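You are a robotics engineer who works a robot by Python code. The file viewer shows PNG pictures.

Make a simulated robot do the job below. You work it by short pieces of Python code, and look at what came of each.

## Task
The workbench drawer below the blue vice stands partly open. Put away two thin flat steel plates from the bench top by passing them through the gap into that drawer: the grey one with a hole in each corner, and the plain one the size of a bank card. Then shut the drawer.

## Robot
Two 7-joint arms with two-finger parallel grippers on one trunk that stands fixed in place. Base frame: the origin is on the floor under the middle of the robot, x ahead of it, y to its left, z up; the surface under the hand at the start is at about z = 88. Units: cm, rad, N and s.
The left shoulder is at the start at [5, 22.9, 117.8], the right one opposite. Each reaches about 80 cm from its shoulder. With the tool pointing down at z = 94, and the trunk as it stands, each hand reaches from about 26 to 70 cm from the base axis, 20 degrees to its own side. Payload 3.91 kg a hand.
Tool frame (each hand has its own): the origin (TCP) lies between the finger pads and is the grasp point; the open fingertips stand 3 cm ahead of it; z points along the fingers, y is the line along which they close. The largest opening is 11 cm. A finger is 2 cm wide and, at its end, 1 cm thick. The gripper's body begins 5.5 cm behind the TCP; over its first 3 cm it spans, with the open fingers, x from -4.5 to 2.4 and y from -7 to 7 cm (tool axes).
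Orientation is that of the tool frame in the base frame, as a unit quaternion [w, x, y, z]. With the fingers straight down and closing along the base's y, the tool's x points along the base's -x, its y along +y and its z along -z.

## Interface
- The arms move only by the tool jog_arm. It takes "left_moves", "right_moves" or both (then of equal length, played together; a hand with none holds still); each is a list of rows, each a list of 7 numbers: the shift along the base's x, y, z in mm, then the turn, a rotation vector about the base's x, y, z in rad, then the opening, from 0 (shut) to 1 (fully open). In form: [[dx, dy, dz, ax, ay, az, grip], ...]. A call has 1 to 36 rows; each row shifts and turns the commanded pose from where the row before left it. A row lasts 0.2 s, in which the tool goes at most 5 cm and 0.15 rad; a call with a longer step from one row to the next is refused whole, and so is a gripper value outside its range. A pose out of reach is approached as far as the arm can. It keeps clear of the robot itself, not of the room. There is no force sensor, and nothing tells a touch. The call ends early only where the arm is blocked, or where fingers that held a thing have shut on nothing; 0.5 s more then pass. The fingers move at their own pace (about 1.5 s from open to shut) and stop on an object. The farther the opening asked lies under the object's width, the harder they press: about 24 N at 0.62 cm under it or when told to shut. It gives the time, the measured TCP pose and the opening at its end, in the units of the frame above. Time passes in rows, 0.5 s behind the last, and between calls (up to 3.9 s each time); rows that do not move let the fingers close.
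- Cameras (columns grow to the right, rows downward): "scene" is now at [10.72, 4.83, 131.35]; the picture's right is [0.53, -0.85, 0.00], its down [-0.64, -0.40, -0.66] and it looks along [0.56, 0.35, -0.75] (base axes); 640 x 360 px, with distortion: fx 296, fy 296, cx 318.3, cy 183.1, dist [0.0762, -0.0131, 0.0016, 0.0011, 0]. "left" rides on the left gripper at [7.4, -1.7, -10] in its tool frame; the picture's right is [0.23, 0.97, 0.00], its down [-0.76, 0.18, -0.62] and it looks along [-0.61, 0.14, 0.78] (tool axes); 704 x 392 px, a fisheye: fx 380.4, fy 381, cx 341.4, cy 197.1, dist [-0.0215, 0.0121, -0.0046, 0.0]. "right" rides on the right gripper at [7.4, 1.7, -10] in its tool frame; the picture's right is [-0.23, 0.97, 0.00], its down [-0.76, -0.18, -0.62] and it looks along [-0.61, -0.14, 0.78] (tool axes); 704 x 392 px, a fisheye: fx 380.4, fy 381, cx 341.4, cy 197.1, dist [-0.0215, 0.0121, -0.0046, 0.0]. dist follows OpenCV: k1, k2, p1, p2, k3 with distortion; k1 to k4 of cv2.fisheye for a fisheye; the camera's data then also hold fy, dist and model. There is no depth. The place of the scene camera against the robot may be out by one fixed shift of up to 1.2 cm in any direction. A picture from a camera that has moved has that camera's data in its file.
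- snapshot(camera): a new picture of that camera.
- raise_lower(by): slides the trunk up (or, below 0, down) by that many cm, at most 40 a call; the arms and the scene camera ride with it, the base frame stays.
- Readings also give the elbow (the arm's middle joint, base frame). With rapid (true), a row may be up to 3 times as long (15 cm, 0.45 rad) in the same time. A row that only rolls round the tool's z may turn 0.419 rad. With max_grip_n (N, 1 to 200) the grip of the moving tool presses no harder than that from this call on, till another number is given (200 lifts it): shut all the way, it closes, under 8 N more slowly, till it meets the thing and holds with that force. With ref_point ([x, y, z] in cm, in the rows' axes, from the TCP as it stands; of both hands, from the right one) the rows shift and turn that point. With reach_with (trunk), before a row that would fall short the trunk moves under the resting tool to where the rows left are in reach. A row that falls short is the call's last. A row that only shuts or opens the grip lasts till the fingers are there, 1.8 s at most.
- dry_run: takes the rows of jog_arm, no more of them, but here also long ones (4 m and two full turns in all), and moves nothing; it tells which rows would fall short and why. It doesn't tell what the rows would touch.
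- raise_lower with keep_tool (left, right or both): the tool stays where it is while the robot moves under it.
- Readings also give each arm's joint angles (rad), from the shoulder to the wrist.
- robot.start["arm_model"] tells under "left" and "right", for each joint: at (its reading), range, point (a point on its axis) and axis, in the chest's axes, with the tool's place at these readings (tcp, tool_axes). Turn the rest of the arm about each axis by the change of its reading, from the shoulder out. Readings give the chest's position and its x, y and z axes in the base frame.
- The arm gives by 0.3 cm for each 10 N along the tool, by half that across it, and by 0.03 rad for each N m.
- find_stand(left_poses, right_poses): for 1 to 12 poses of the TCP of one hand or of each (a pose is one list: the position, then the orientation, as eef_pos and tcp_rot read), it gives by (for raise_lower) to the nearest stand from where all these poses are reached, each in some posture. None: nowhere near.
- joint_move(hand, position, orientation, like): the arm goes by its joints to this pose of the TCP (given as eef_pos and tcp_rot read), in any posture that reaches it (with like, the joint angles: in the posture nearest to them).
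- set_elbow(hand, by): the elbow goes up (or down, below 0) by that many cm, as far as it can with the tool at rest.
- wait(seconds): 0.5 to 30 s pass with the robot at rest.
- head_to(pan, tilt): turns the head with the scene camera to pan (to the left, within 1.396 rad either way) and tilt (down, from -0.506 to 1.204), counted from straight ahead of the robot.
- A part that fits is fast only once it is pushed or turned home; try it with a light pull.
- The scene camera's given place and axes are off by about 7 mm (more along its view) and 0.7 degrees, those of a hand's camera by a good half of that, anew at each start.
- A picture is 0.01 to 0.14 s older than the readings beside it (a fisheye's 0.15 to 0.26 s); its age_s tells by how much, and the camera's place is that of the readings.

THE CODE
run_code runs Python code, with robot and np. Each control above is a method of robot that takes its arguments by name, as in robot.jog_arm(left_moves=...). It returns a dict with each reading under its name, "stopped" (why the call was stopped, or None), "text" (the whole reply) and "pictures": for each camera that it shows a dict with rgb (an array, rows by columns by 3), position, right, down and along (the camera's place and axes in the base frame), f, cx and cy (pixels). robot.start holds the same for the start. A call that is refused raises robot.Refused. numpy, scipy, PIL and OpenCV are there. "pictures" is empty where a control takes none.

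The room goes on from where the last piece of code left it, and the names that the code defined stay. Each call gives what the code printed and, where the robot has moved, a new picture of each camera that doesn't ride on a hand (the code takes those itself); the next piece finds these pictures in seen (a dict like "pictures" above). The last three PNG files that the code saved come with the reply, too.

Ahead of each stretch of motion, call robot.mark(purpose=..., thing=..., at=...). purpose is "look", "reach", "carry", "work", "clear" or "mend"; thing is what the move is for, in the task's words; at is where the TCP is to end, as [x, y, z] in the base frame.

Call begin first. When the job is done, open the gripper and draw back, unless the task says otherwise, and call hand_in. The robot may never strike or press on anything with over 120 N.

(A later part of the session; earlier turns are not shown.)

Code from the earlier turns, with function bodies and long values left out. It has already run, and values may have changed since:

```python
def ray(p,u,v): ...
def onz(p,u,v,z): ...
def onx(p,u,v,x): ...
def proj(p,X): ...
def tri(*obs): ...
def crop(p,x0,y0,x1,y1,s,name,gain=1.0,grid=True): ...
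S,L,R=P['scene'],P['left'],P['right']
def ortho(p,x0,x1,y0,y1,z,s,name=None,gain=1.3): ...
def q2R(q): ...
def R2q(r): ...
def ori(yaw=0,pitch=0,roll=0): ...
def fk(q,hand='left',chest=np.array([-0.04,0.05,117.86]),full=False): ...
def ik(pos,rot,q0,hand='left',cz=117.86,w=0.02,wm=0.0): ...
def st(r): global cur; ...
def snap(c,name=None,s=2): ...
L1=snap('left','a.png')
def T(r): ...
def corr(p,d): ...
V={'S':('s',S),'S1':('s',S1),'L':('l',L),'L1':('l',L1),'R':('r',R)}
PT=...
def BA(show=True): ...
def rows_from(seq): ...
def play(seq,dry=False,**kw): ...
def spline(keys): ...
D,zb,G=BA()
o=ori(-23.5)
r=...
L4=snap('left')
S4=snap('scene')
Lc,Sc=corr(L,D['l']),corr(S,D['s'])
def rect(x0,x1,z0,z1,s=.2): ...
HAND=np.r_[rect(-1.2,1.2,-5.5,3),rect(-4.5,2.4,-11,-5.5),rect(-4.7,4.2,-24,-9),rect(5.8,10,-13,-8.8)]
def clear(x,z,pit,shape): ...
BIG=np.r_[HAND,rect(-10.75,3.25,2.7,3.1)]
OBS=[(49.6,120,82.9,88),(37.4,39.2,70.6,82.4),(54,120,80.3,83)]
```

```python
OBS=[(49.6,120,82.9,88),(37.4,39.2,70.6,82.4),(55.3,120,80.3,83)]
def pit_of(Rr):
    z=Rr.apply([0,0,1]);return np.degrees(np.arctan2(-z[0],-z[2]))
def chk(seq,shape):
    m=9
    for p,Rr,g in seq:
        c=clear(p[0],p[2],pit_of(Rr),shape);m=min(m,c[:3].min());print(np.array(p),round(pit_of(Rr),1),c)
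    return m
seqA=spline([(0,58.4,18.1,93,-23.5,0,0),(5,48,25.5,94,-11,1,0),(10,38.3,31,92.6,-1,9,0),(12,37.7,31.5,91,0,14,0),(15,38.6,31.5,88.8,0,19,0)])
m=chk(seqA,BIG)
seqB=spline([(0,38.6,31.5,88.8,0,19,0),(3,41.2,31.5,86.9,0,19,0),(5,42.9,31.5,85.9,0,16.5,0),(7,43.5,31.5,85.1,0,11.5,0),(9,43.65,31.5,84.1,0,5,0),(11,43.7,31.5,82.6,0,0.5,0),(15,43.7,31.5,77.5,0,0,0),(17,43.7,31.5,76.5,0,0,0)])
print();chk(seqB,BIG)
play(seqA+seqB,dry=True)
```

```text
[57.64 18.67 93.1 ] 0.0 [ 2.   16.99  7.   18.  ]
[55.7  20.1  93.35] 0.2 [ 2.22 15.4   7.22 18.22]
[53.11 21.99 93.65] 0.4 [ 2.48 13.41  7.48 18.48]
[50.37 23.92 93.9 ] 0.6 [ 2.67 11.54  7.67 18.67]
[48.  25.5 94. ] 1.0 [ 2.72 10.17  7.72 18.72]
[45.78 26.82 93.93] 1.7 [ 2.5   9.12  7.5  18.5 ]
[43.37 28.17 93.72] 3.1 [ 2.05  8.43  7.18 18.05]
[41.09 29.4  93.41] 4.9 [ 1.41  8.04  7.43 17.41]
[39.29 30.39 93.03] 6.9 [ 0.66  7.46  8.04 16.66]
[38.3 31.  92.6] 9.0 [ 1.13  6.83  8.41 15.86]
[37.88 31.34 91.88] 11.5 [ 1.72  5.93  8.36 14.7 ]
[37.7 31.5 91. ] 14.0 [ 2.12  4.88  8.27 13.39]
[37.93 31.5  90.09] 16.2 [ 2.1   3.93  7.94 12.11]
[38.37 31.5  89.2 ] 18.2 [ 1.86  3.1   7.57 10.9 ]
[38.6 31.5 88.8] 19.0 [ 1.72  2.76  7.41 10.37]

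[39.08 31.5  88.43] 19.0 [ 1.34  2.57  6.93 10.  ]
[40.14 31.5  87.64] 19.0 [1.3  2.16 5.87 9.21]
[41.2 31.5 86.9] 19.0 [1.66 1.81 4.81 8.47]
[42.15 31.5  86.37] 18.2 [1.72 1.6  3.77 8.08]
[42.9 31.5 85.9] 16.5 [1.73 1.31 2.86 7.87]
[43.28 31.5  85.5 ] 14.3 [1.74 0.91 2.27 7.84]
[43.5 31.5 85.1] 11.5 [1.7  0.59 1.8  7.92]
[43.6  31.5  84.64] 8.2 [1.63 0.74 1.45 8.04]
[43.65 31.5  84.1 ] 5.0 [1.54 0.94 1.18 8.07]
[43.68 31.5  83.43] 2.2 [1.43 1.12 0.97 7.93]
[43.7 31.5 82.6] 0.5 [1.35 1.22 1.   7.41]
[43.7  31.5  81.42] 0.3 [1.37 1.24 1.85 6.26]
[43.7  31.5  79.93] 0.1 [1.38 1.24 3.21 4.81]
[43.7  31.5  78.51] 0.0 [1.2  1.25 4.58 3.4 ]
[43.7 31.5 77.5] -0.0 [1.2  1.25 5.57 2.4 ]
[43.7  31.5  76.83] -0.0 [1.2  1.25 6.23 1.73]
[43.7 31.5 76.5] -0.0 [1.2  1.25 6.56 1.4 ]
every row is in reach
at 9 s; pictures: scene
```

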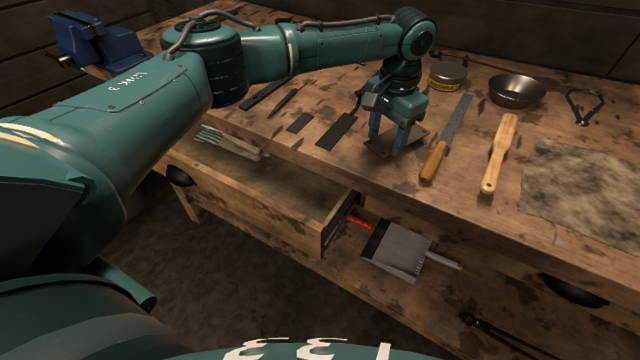

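```python
seqA=spline([(0,58.4,18.1,93,-23.5,0,0),(5,48,25.5,94.8,-11,0.5,0),(10,38.0,31,93.5,-1,8,0),(12,37.3,31.5,91.6,0,13,0),(16,38.3,31.5,88.6,0,20,0)])
m=min(clear(p[0],p[2],pit_of(Rr),BIG)[:3].min() for p,Rr,g in seqA);print(m)
assert m>1.6
robot.mark(purpose='carry',thing='grey steel plate with a hole in each corner',at=[43.7,31.5,75.3])
r=play(seqA)
L5=snap('left','a.png');S5=snap('scene');crop(S5,190,70,350,220,7,'b.png',1.6);r5=r
```

```text
1.671450759392985
None 12.5 [38.38, 31.45, 88.54] [-0.173, -0.002, 0.985, 0.001] 5.97 [1.274, 1.061, -1.55, 1.749, 1.604, -1.63, 0.691] [-0.1, -0.04, 117.88]
cmd [38.3 31.5 88.6] err [ 0.08 -0.05 -0.06] [ 0.15 -0.08  0.21]
at 12 s; pictures: scene, a.png, b.png
```

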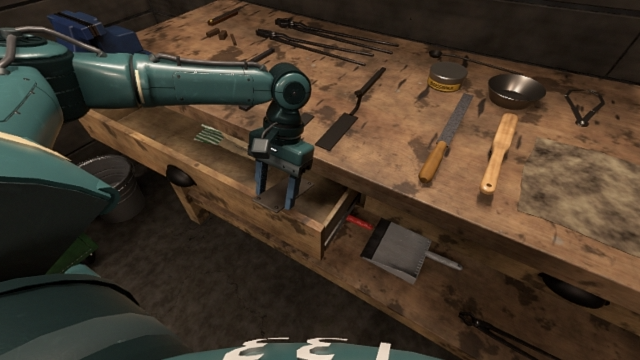

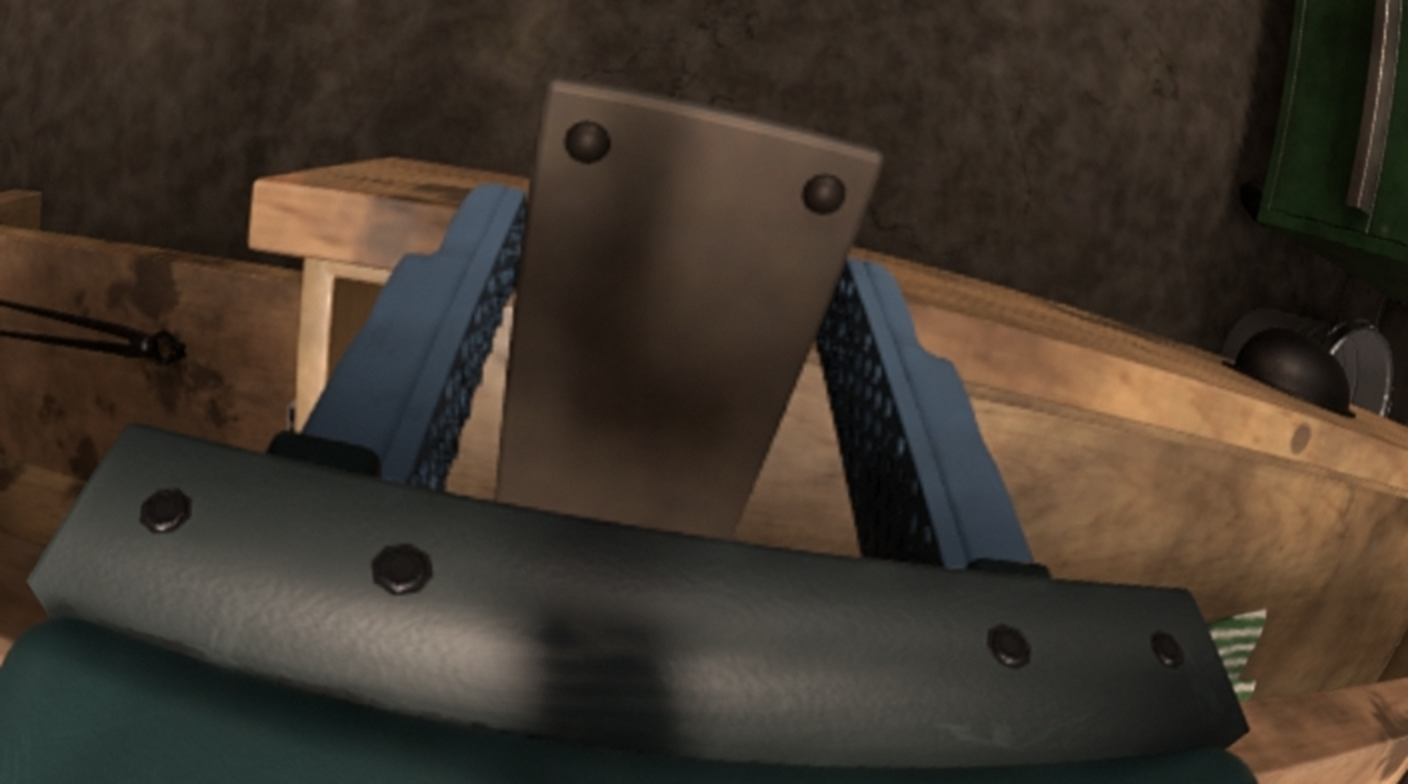

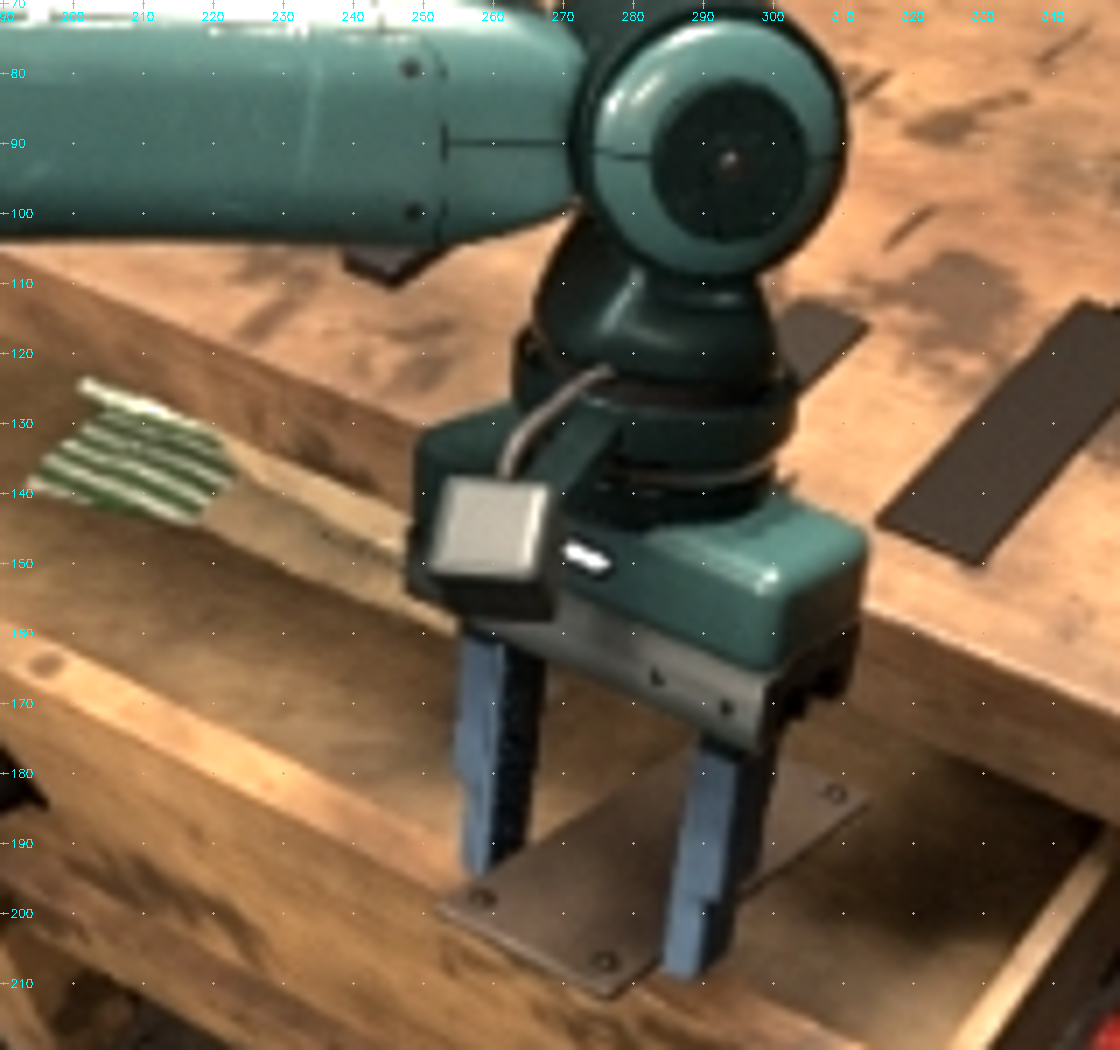

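```python
crop(L5,110,65,240,225,7,'a.png',1.5);crop(L5,440,130,704,392,4,'b.png',1.6);crop(S5,190,0,270,60,12,'c.png',1.8)
```

```text
at 12 s; pictures: a.png, b.png, c.png
```

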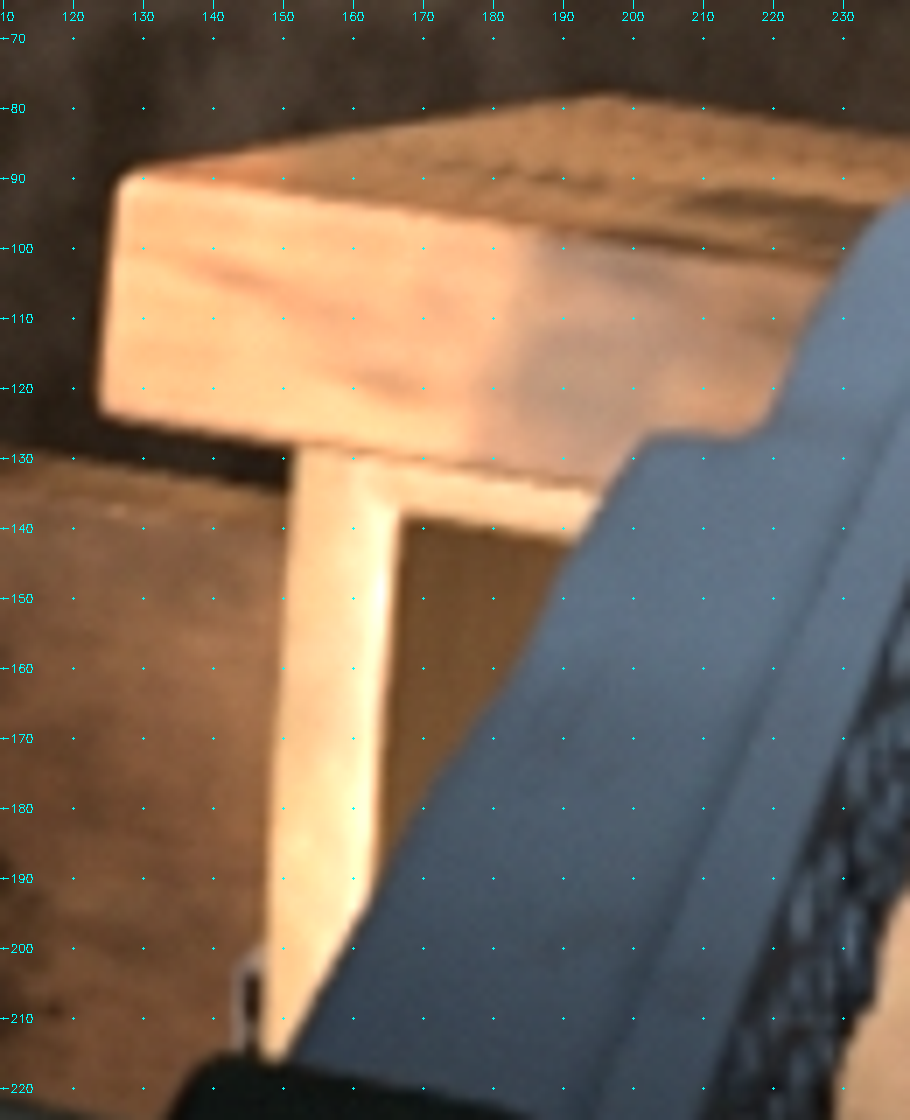

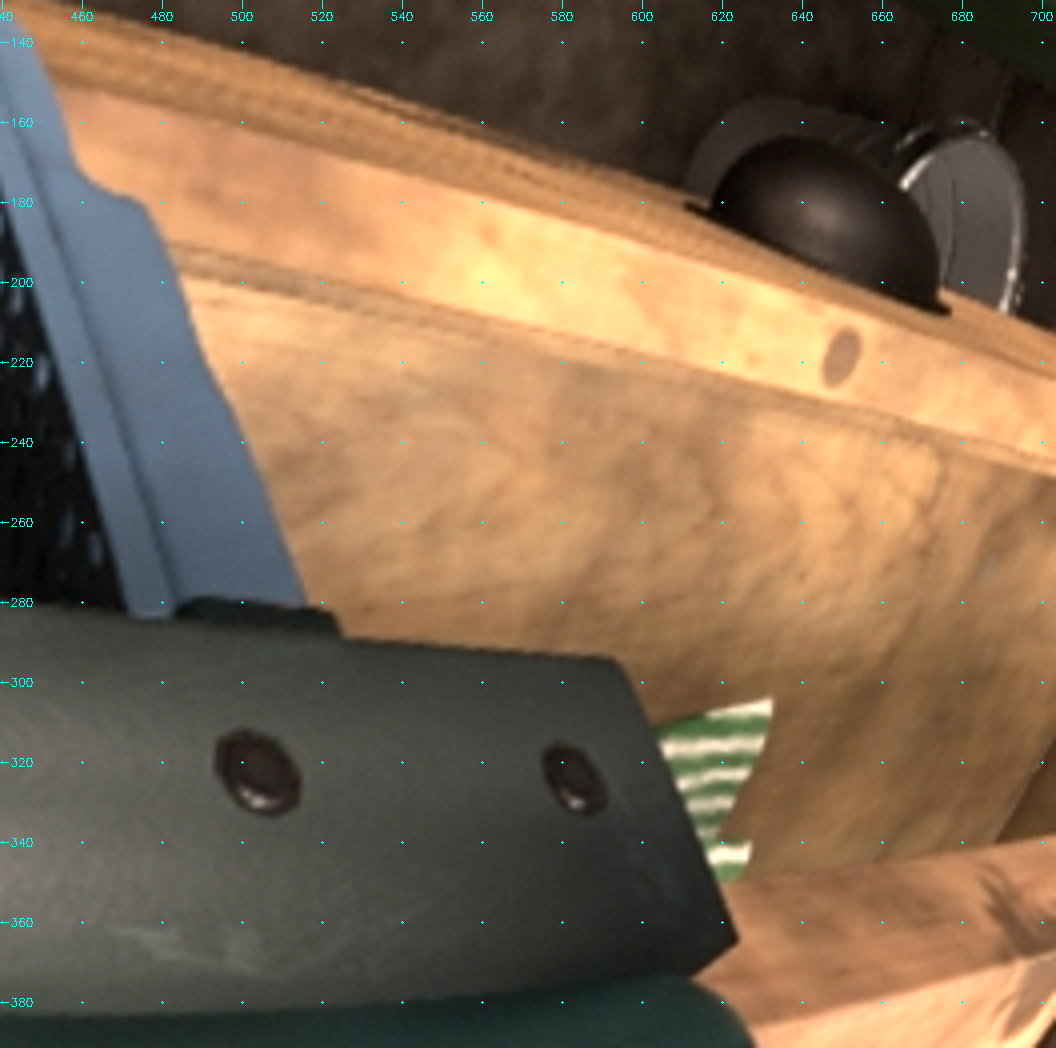

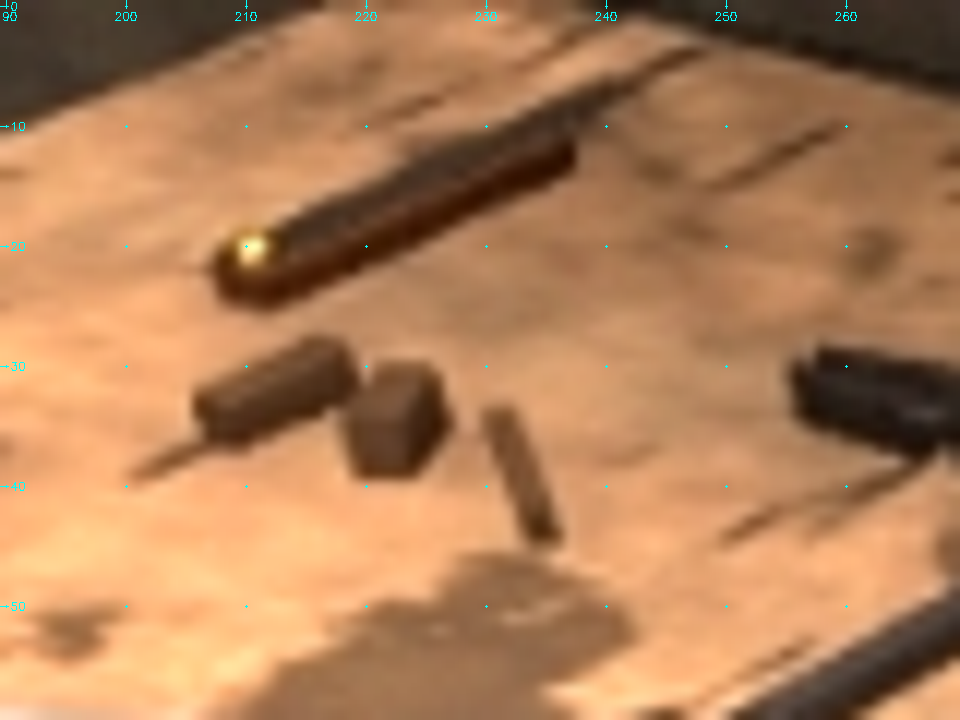

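```python
V['L5']=('l',L5)
PT['dTR'][1]['L5']=(126.5,89);PT['dTRi'][1]['L5']=(123.5,123.7);PT['dBR'][1]['L5']=(196,77.7);PT['dot'][1]['L5']=(650,218.7);PT['cuff'][1]['L5']=(632.7,303.5)
PT['hdR']=(None,{'S':(196,185),'L':(495,88.5),'L5':(610.5,180.7)});PT['hdL']=(None,{'L':(551,112),'L5':(677.5,208)})
D,zb,G=BA()
Lc,Sc,L5c,S5c=corr(L,D['l']),corr(S,D['s']),corr(L5,D['l']),corr(S5,D['s'])
for z in (79,80,81,82): print(z,'inner corner',onz(L5c,166.7,138.3,z),onz(L5c,490,199,z),'from L',onz(Lc,233.5,61,z),onz(Sc,335,204.5,z))
print('front inner',onz(L5c,490,192,82.4),onz(L5c,180,132,82.4))
print('bench edge',onz(L5c,640,384,88),onz(L5c,700,367,88),[onz(Lc,*a,88) for a in [(181,157),(260,172),(379,193)]],onz(corr(L1,D['l']),250,31,88))
p5,R5=T(r5)
for uv in [(275.5,40),(441.5,77)]:
    o_,d_=ray(L5c,*uv);o_=R5.inv().apply(o_-p5);d_=R5.inv().apply(d_);print(o_+d_*(2.95-o_[2])/d_[2])
print(proj(S5c,p5+R5.apply([[3.25,3,2.9],[3.25,-3,2.9],[-10.75,-3,2.9]])))
```

```text
rms 0.5371876862989255 bench z 87.89441425336899 +- 0.0956102191849488
[-0.15 -0.04  0.03] [0.2  0.14 0.57]
[ 0.27 -0.06  0.77] [-0.47 -0.12 -0.17]
[-0.16 -0.3  -0.18] [ 0.03  0.22 -0.02]
snR [53.91 37.55 87.93]
snL [53.88 40.55 88.  ]
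sfR [61.94 37.62 88.01]
sfL [61.92 40.62 88.09]
tnR [52.98 28.08 87.93]
tnL [52.97 32.02 87.99]
h1 [55.83 16.94 88.1 ]
h2 [57.51 20.82 88.11]
h3 [66.89 12.13 88.11]
h4 [68.58 15.98 88.12]
bnR [54.53 16.54 87.95]
bnL [56.87 22.   87.95]
bfR [67.39 11.02 88.07]
bfL [69.68 16.42 88.08]
st1 [54.04 35.53 87.88]
st2 [55.15 42.28 87.88]
brush [55.76 -1.94 91.72]
dTR [37.38 21.19 82.43]
dTRi [39.11 21.19 82.42]
dBR [37.38 21.2  70.56]
dot [38.11 55.02 82.44]
dTL [ 37.11 103.38  82.43]
cuff [51.13 74.31 72.56]
hdR [37.16 57.35 74.89]
hdL [37.07 66.   77.84]
79 inner corner [40.38 22.47 79.  ] [40.25 42.57 79.  ] from L [40.54 22.49 79.  ] [46.83 22.91 79.  ]
80 inner corner [40.12 22.83 80.  ] [40.   41.97 80.  ] from L [40.16 22.72 80.  ] [46.14 22.57 80.  ]
81 inner corner [39.86 23.19 81.  ] [39.74 41.37 81.  ] from L [39.77 22.94 81.  ] [45.45 22.22 81.  ]
82 inner corner [39.6  23.56 82.  ] [39.49 40.76 82.  ] from L [39.39 23.16 82.  ] [44.75 21.88 82.  ]
front inner [39.01 40.38 82.4 ] [39.07 24.37 82.4 ]
bench edge [49.16 57.18 88.  ] [49.05 68.98 88.  ] [array([49.57, 19.13, 88.  ]), array([49.66, 28.67, 88.  ]), array([49.48, 42.56, 88.  ])] [50.1 14.8 88. ]
[ 3.25 -2.81  2.95]
[3.29 3.03 2.95]
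[[252.14 199.23]
 [277.56 212.3 ]
 [315.06 183.6 ]]
at 12 s; pictures: none, as the robot has not moved
```

```python
OBS=[(49.6,120,82.9,88),(37.3,39.1,70.6,82.45),(39.1,40.25,70.6,80),(56,120,80.3,83)]
BIG=np.r_[HAND,rect(-10.75,3.25,2.7,3.0,.1)]
for z in np.r_[np.arange(88,81,-.5),np.arange(81,75,-1)]:
    best=max(((min(clear(x,z,p,BIG)[:4].min(),1.8)-.01*abs(p),x,p) for x in np.arange(39,45.5,.1) for p in range(-6,24,1)))
    print(z,np.round(best[1:],2),clear(best[1],z,best[2],BIG))
```

```text
88.0 [39. 20.] [1.81 2.18 4.09 7.82 9.5 ]
87.5 [39.2 19. ] [1.83 1.81 3.75 7.51 9.16]
87.0 [40.9 20. ] [1.82 1.89 3.8  5.92 8.5 ]
86.5 [42.3 20. ] [1.81 1.9  3.81 4.52 8.  ]
86.0 [43.4 19. ] [1.74 1.76 3.7  3.33 7.66]
85.5 [44.3 15. ] [1.56 1.62 3.36 2.02 7.82]
85.0 [44.4 11. ] [1.54 1.55 2.7  1.56 8.  ]
84.5 [44.  4.] [1.5  1.45 1.76 1.46 8.76]
84.0 [44.1  4. ] [1.33 1.55 1.3  1.36 8.26]
83.5 [44.3  0. ] [1.28 1.95 0.94 0.95 8.5 ]
83.0 [44.4  0. ] [0.86 2.05 0.9  0.85 8.  ]
82.5 [44.3 -2. ] [1.01 2.05 0.9  0.87 7.39]
82.0 [44.3 -3. ] [1.09 2.1  0.95 0.93 6.83]
81.5 [44.4 -4. ] [1.09 2.25 1.1  1.01 6.28]
81.0 [44.4 -5. ] [1.2  2.3  1.15 1.24 5.73]
80.0 [44.4 -6. ] [1.3  2.35 1.2  1.96 4.68]
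79.0 [44.4 -6. ] [1.3  2.35 1.2  2.93 3.68]
78.0 [44.4 -6. ] [1.3  2.35 1.2  3.91 2.68]
77.0 [44.4 -6. ] [1.3  2.3  1.2  4.9  1.68]
76.0 [44.5 -6. ] [1.3  1.64 1.3  5.89 0.68]
at 12 s; pictures: none, as the robot has not moved
```

```python
seqB=spline([(0,38.3,31.5,88.6,0,20,0),(3,40.9,31.5,87.0,0,20,0),(6,43.2,31.5,86.05,0,17.5,0),(8,44.0,31.5,85.2,0,11,0),(10,44.2,31.5,84.1,0,3.5,0),(12,44.28,31.5,82.5,0,-1.5,0),(15,44.33,31.5,79,0,-4,0),(19,44.33,31.5,76.3,0,-3,0)])
m=[clear(p[0]+.08,p[2],pit_of(Rr),BIG)[:4].min() for p,Rr,g in seqB];print(np.array(m))
assert min(m)>.8
r=play(seqB);r6=r
L6=snap('left','a.png');S6=snap('scene');crop(S6,220,90,380,240,7,'b.png',1.8)
```

```text
[1.76 1.59 1.8  1.78 1.65 1.6  1.36 1.29 1.46 1.15 0.89 0.85 0.98 1.06
 1.08 1.07 1.03 0.99 0.97]
None 16.8 [44.22, 31.57, 76.22] [0.026, -0.001, 1.0, 0.0] 5.97 [1.061, 0.977, -1.604, 1.606, 1.21, -1.093, 0.724] [-0.1, 0.12, 118.0]
cmd [44.33 31.5  76.3 ] err [-0.11  0.07 -0.08] [-0.    0.02  0.11]
at 17 s; pictures: scene, a.png, b.png
```

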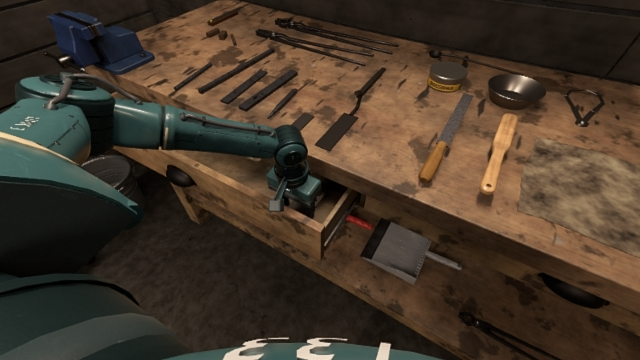

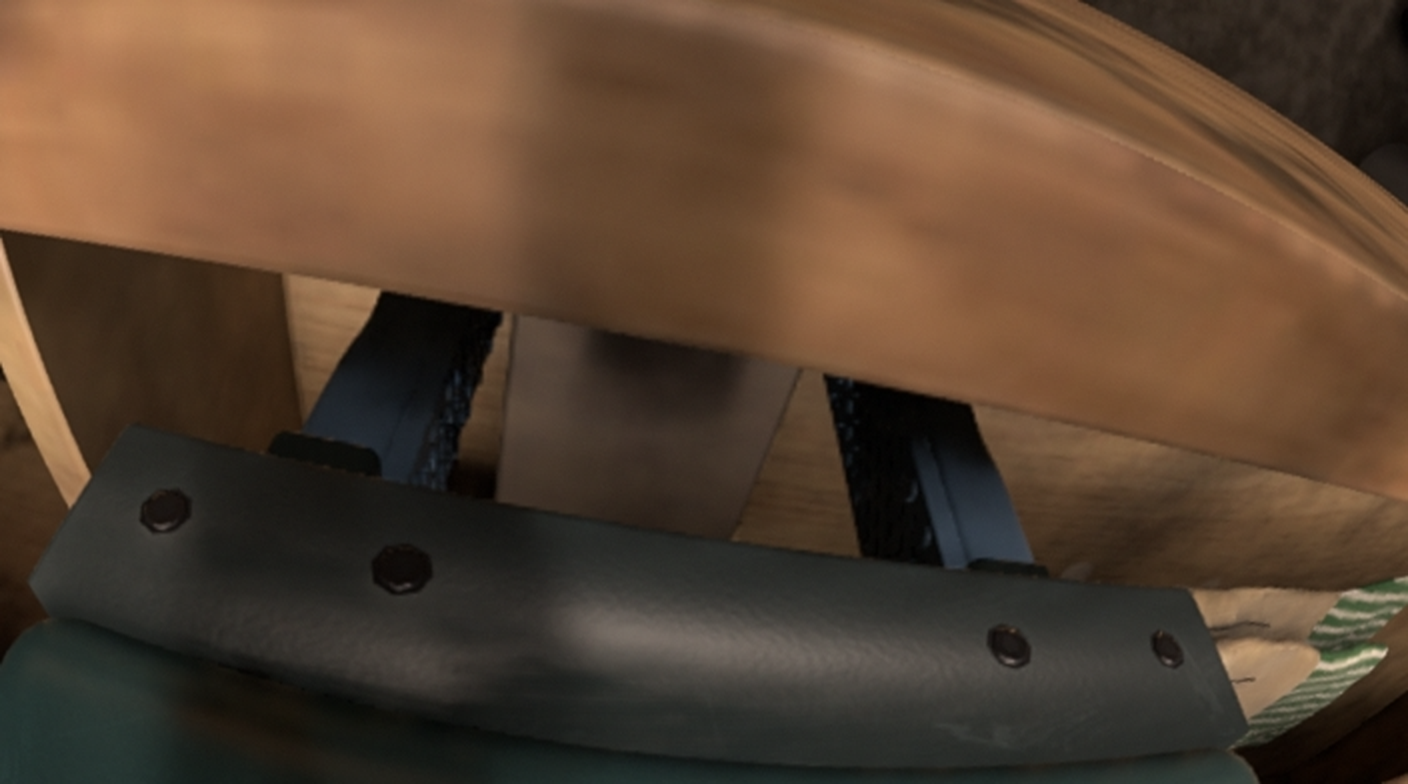

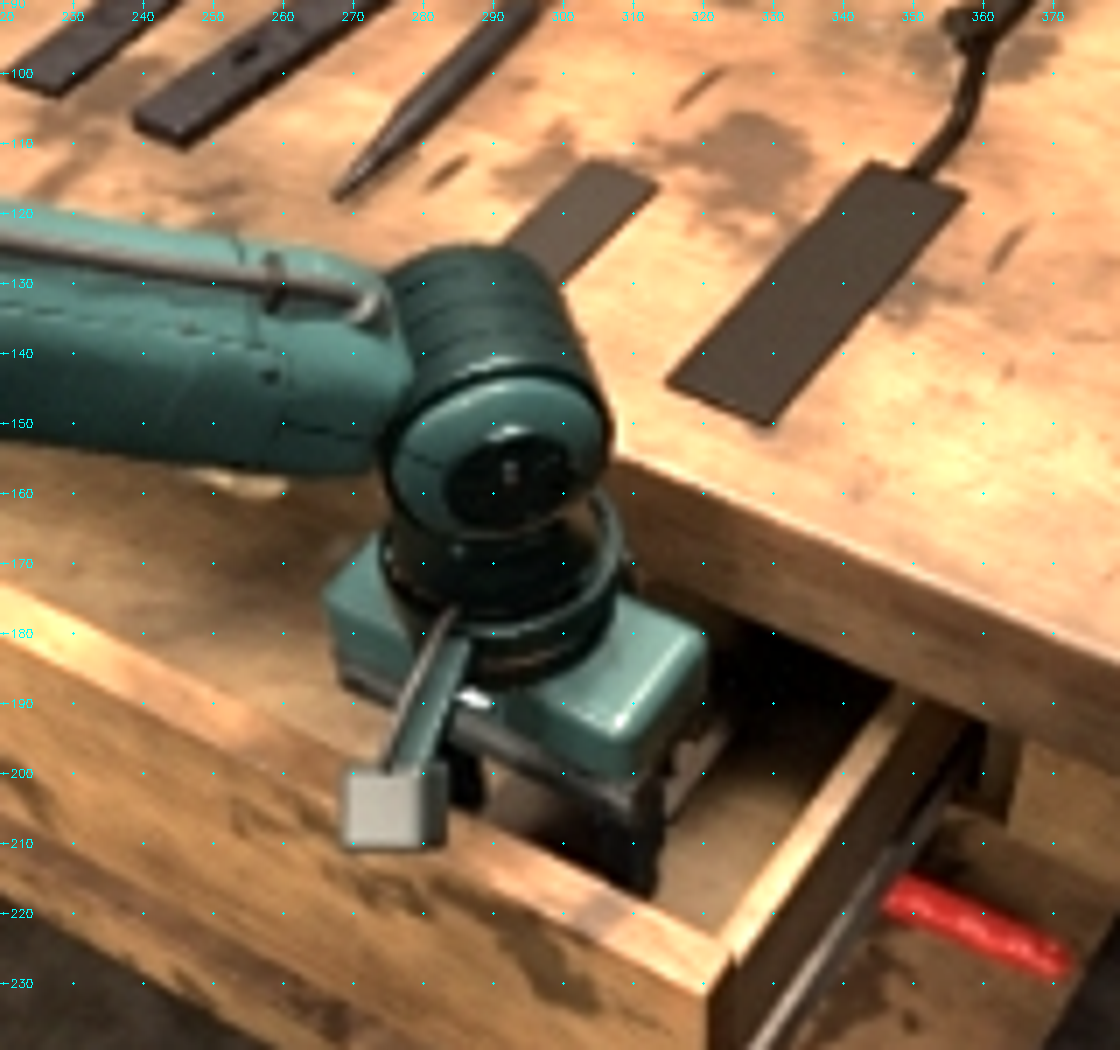

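```python
L6c=corr(L6,D['l'])
for z in (71,71.5,72,72.5,73): print(z,onz(L6c,142.3,139,z),onz(L6c,151.3,208,z),onz(Lc,245.5,64,z),onz(Lc,241,110,z))
print(onz(L6c,300,164,82.45),L6c['position'])
```

```text
71 [48.   22.44 71.  ] [52.86 22.43 71.  ] [43.8  22.54 71.  ] [51.4  22.68 71.  ]
71.5 [47.61 22.71 71.5 ] [52.3 22.7 71.5] [43.6  22.63 71.5 ] [51.13 22.77 71.5 ]
72 [47.22 22.98 72.  ] [51.73 22.97 72.  ] [43.41 22.73 72.  ] [50.86 22.86 72.  ]
72.5 [46.83 23.25 72.5 ] [51.17 23.24 72.5 ] [43.21 22.82 72.5 ] [50.6  22.96 72.5 ]
73 [46.44 23.52 73.  ] [50.61 23.51 73.  ] [43.02 22.91 73.  ] [50.33 23.05 73.  ]
[38.99 30.22 82.45] [36.82 30.14 85.27]
at 17 s; pictures: none, as the robot has not moved
```

```python
robot.mark(purpose='carry',thing='grey steel plate with a hole in each corner',at=[44.3,31.5,74.7])
r=play(spline([(0,44.33,31.5,76.3,0,-3,0),(4,44.35,31.5,74.7,0,-.6,0)]))
L7=snap('left','a.png')
```

```text
None 18.0 [44.39, 31.41, 75.09] [0.009, -0.002, 1.0, 0.0] 5.97 [1.045, 0.941, -1.604, 1.543, 1.239, -1.101, 0.689] [-0.13, 0.1, 118.0]
cmd [44.35 31.5  74.7 ] err [ 0.04 -0.09  0.39] [-0.   -0.43  0.23]
at 18 s; pictures: scene, a.png
```

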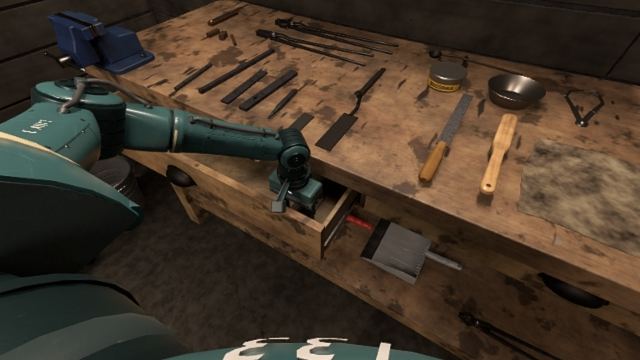

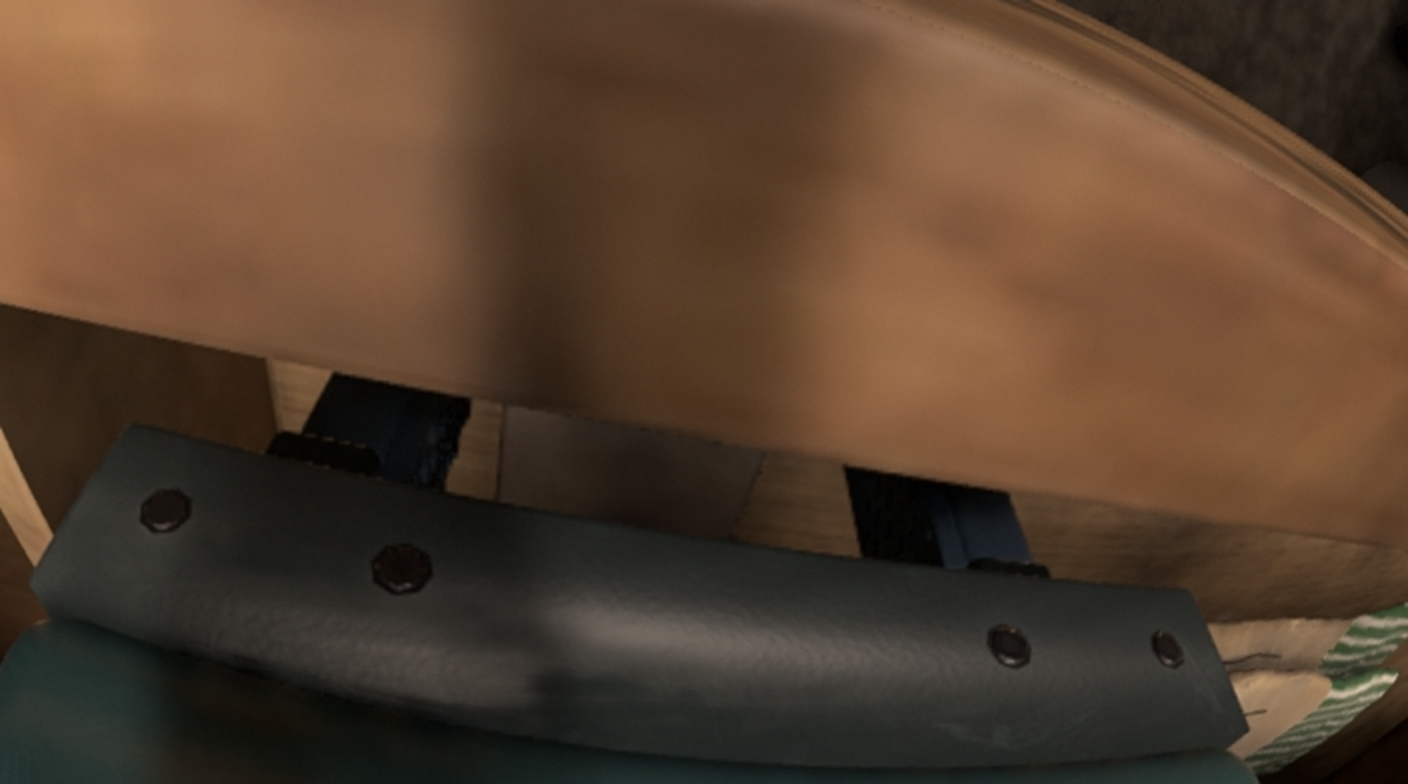

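```python
robot.mark(purpose='clear',thing='grey steel plate with a hole in each corner',at=[45,34.5,93.5])
o=ori(0,-.8)
seq=[([44.35,31.5,75.05],o,.68),([44.35,31.5,75.15],o,.68),([44.35,31.5,75.15],o,.68),([44.35,31.5,75.15],o,.68)]
seq+=spline([(0,44.35,31.5,75.15,0,-.8,.68),(4,43.7,31.7,82,0,-.5,.68),(9,45,34.5,93.5,0,0,.55)])
print(np.array([clear(p[0],p[2],pit_of(Rr),HAND)[:4].min() for p,Rr,g in seq]))
r=play(seq)
L8=snap('left','a.png')
```

```text
[0.68 0.68 0.68 0.68 0.77 0.98 1.36 1.45 2.37 4.23 3.85 3.89 4.22]
None 20.9 [44.92, 34.54, 93.47] [0.0, -0.002, 1.0, 0.0] 6.2 [1.347, 1.141, -1.454, 1.759, 1.463, -1.503, 0.62] [-0.04, 0.02, 117.89]
cmd [45.  34.5 93.5] err [-0.08  0.04 -0.03] [-0.    0.    0.23]
at 21 s; pictures: scene, a.png
```

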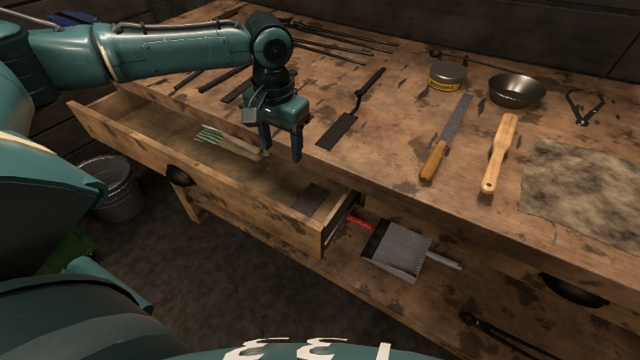

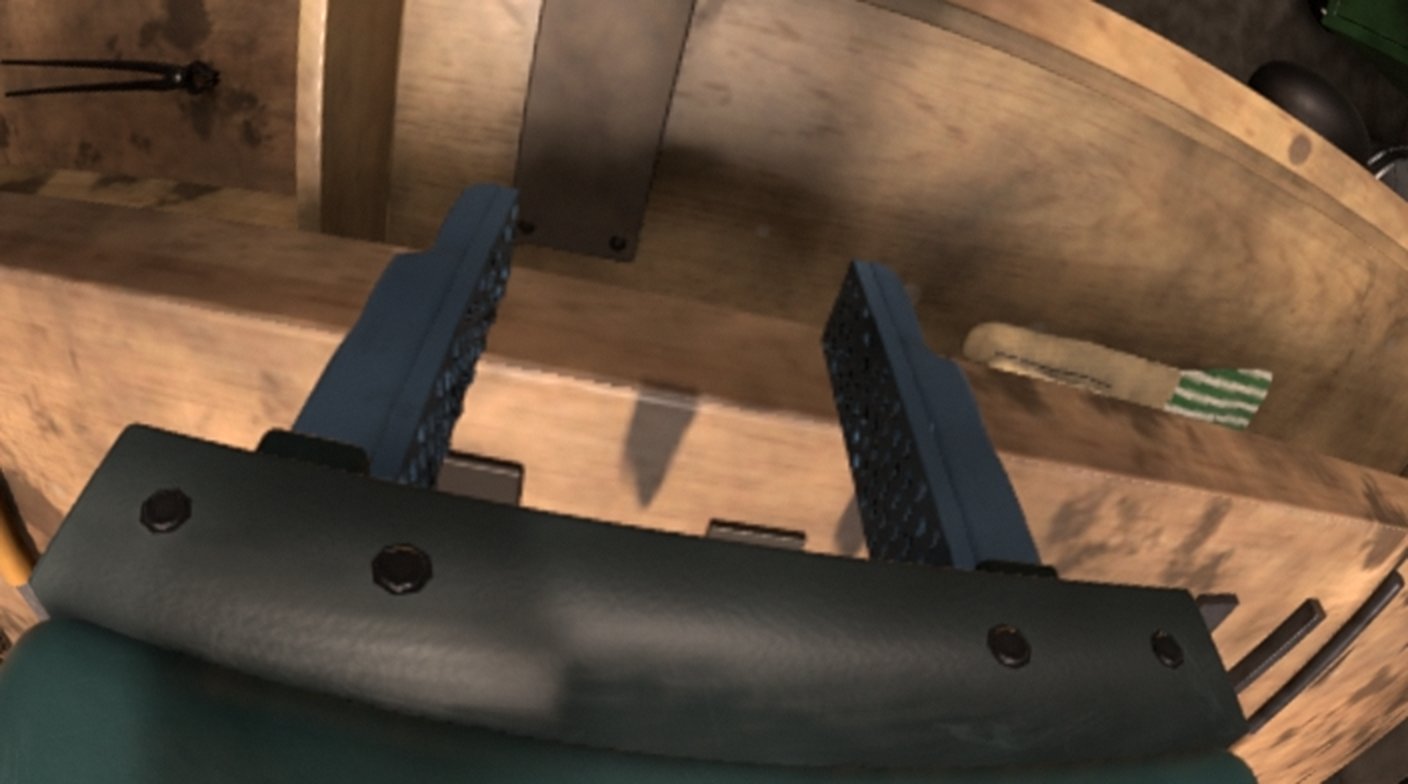

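```python
L8c=corr(L8,D['l'])
a,b=onz(L8c,355,259.5,88),onz(L8c,402.5,266.5,88);print(a,b,'edge',onz(L8c,300,191,88),onz(L8c,400,208,88))
assert abs((a[1]+b[1])/2-39.05)<.4
robot.mark(purpose='reach',thing='plain steel plate the size of a bank card',at=[56.6,39.05,91])
seq=spline([(0,45,34.5,93.5,0,0,.55),(4,53.5,38,93.7,0,0,.44),(6,56.1,38.9,92.9,0,0,.42),(8,56.6,39.05,91.55,0,0,.42)])
r=play(seq);r9=r
L9=snap('left','a.png');crop(L9,240,20,440,270,4,'b.png',2.0)
```

```text
[54.18 37.8  88.  ] [54.17 40.78 88.  ] edge [49.89 33.82 88.  ] [49.78 39.06 88.  ]
None 22.8 [56.52, 39.05, 91.54] [0.0, 0.002, 1.0, 0.0] 4.54 [1.365, 0.827, -1.447, 1.075, 1.461, -1.48, 0.241] [0.08, -0.05, 117.84]
cmd [56.6  39.05 91.55] err [-0.08  0.   -0.01] [ 0.    0.   -0.23]
at 23 s; pictures: scene, a.png, b.png
```

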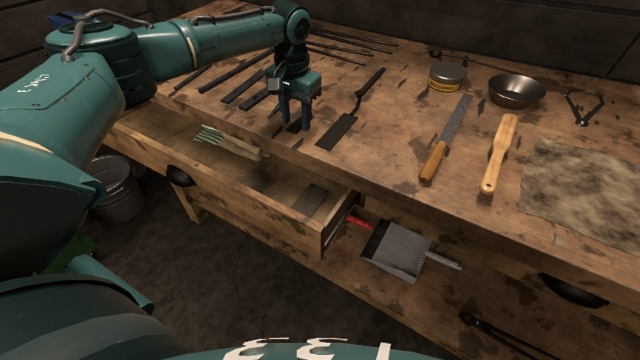

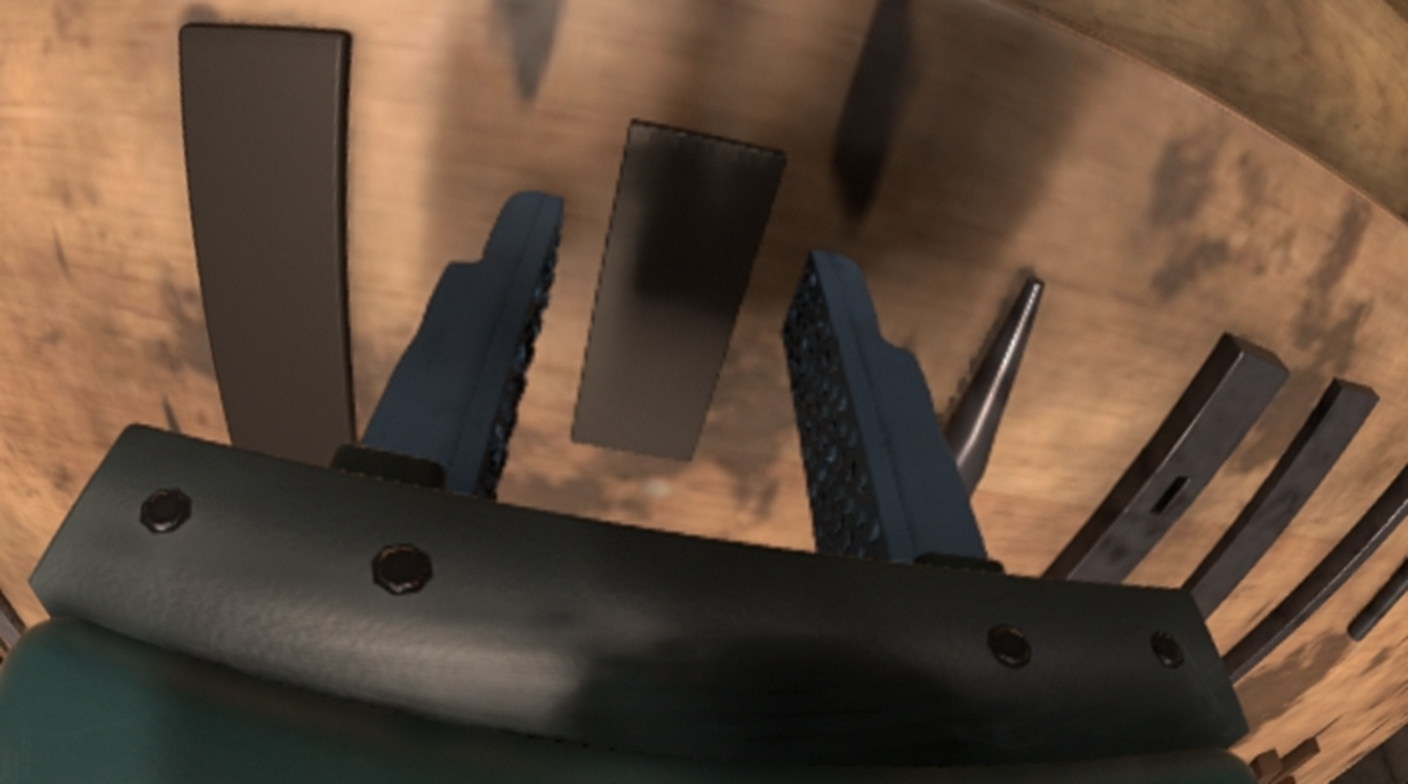

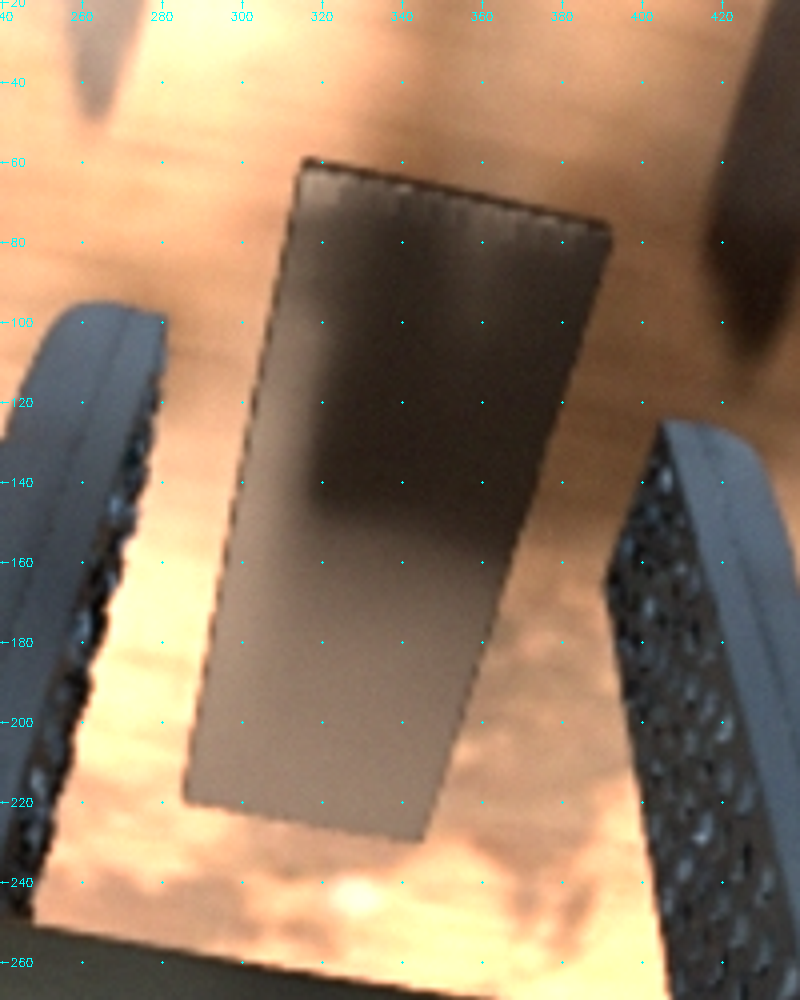

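```python
L9c=corr(L9,D['l'])
C4=np.array([onz(L9c,315.5,58.5,88),onz(L9c,393,75.5,88),onz(L9c,285.3,220,88.2),onz(L9c,345.5,230,88.2)]);print(C4)
yc=float(C4[:,1].mean());print(yc);assert abs(yc-39.05)<.35
o=ori(0.2)
r=play([([56.7,yc,91.1],o,.38),([56.7,yc,90.87],o,.35),([56.7,yc,90.87],o,.35),([56.7,yc,90.87],o,0)]);r10=r
if 2.6<r['left_gripper_width']<3.2:
    robot.mark(purpose='carry',thing='plain steel plate the size of a bank card',at=[44.1,40.5,75.1])
    r=play([([56.7,yc,91.25],o,0),([56.6,yc,92.1],o,0),([56.3,yc,92.9],o,0)])
L10=snap('left');crop(L10,240,20,440,270,4,'b.png',2.0);S10=snap('scene');crop(S10,250,50,350,150,8,'a.png',1.6)
```

```text
[[53.81 37.68 88.  ]
 [53.8  40.51 88.  ]
 [61.43 37.73 88.2 ]
 [61.4  40.55 88.2 ]]
39.11722973396442
None 23.9 [56.65, 39.11, 90.97] [0.001, -0.002, 1.0, 0.0] 2.95 [1.354, 0.819, -1.445, 1.059, 1.457, -1.468, 0.241] [0.05, -0.06, 117.84]
cmd [56.7  39.12 90.87] err [-0.05 -0.01  0.1 ] [ 0.   -0.11  0.03]
None 25.0 [56.25, 39.27, 93.0] [0.0, -0.003, 1.0, 0.001] 2.92 [1.381, 0.845, -1.433, 1.1, 1.459, -1.511, 0.255] [0.08, -0.05, 117.84]
cmd [56.3  39.12 92.9 ] err [-0.05  0.15  0.1 ] [0.11 0.   0.14]
at 25 s; pictures: scene, b.png, a.png
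```

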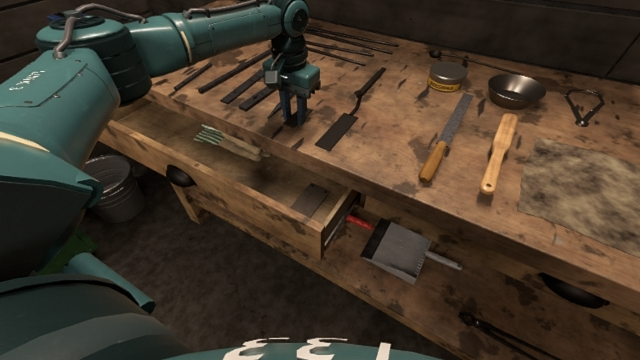

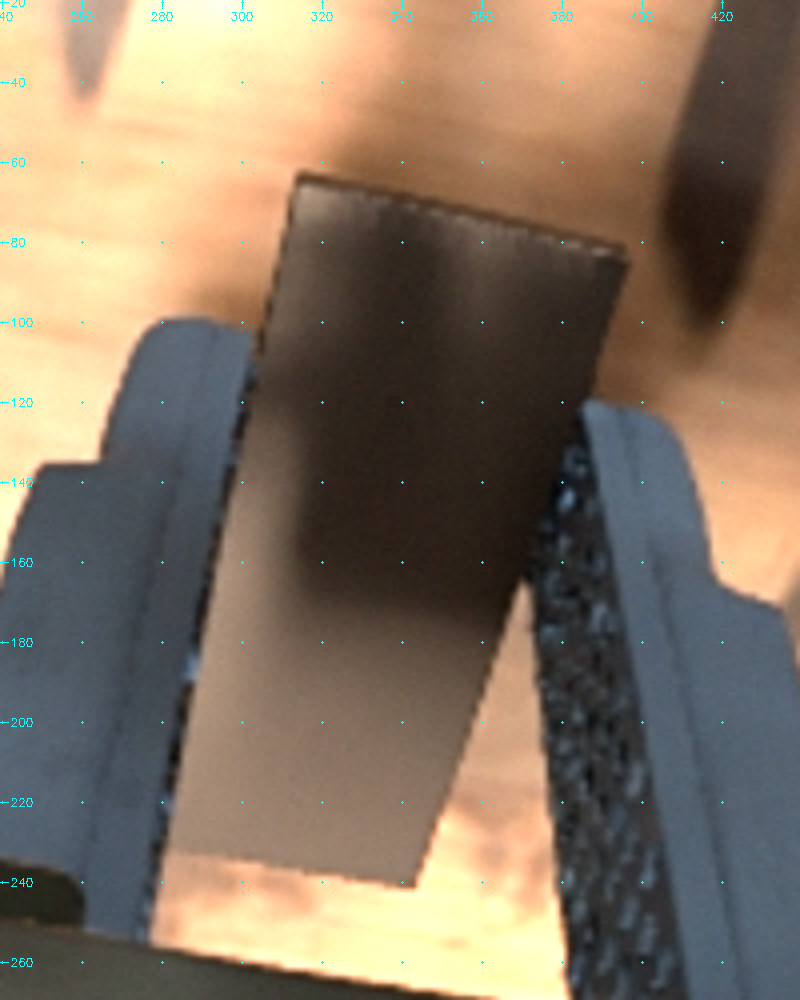

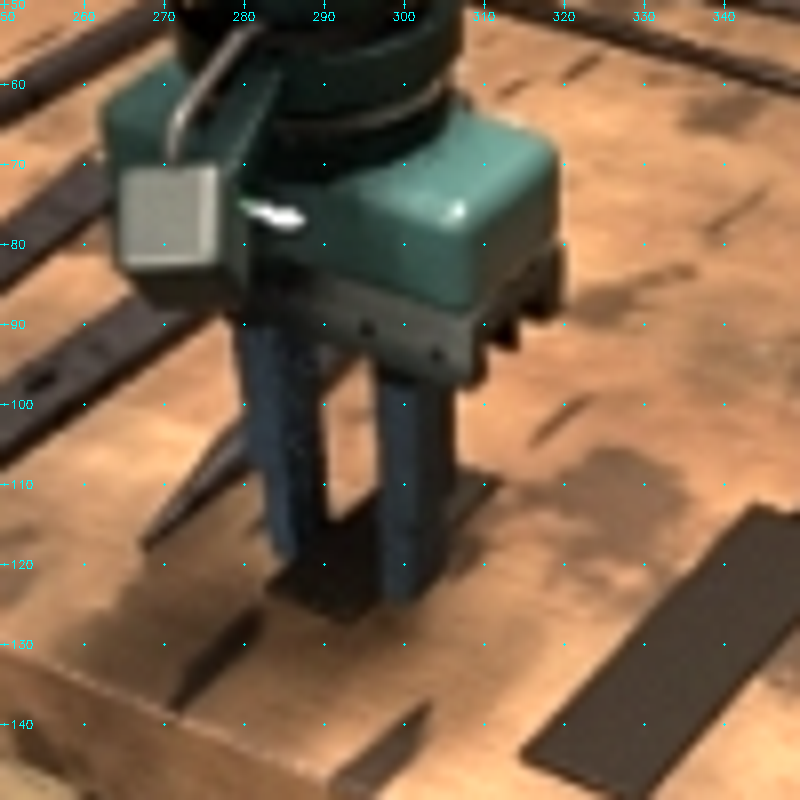

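```python
SM=np.r_[HAND,rect(-5.3,2.9,2.7,3.0,.1)]
seq=spline([(0,56.3,yc,92.9,.2,0,0),(4,48,40.3,93.4,0,0,0),(7,43.2,41,91.8,0,0,0),(10,42.8,41,86.8,0,0,0),(13,43.95,41,83.3,0,-.5,0),(16,44.15,41,78.8,0,-2.5,0),(21,44.15,41,75.12,0,-.7,0)])
m=[clear(p[0],p[2],pit_of(Rr),SM)[:4].min() for p,Rr,g in seq];print(np.array(m));assert min(m)>.8
robot.mark(purpose='carry',thing='plain steel plate the size of a bank card',at=[44.15,41,75.1])
r=play(seq)
L11=snap('left','a.png')
```

```text
[1.98 2.15 2.32 2.4  2.16 1.58 1.36 1.31 1.45 1.5  1.08 1.29 0.87 0.96
 1.07 1.12 1.11 1.05 0.96 0.89 0.86]
None 29.6 [44.18, 40.99, 75.2] [0.008, 0.002, 1.0, 0.001] 2.92 [1.045, 1.073, -1.6, 1.419, 1.37, -1.037, 0.4] [-0.08, 0.06, 117.74]
cmd [44.15 41.   75.12] err [ 0.03 -0.01  0.08] [ 0.12 -0.22 -0.23]
at 30 s; pictures: scene, a.png
```

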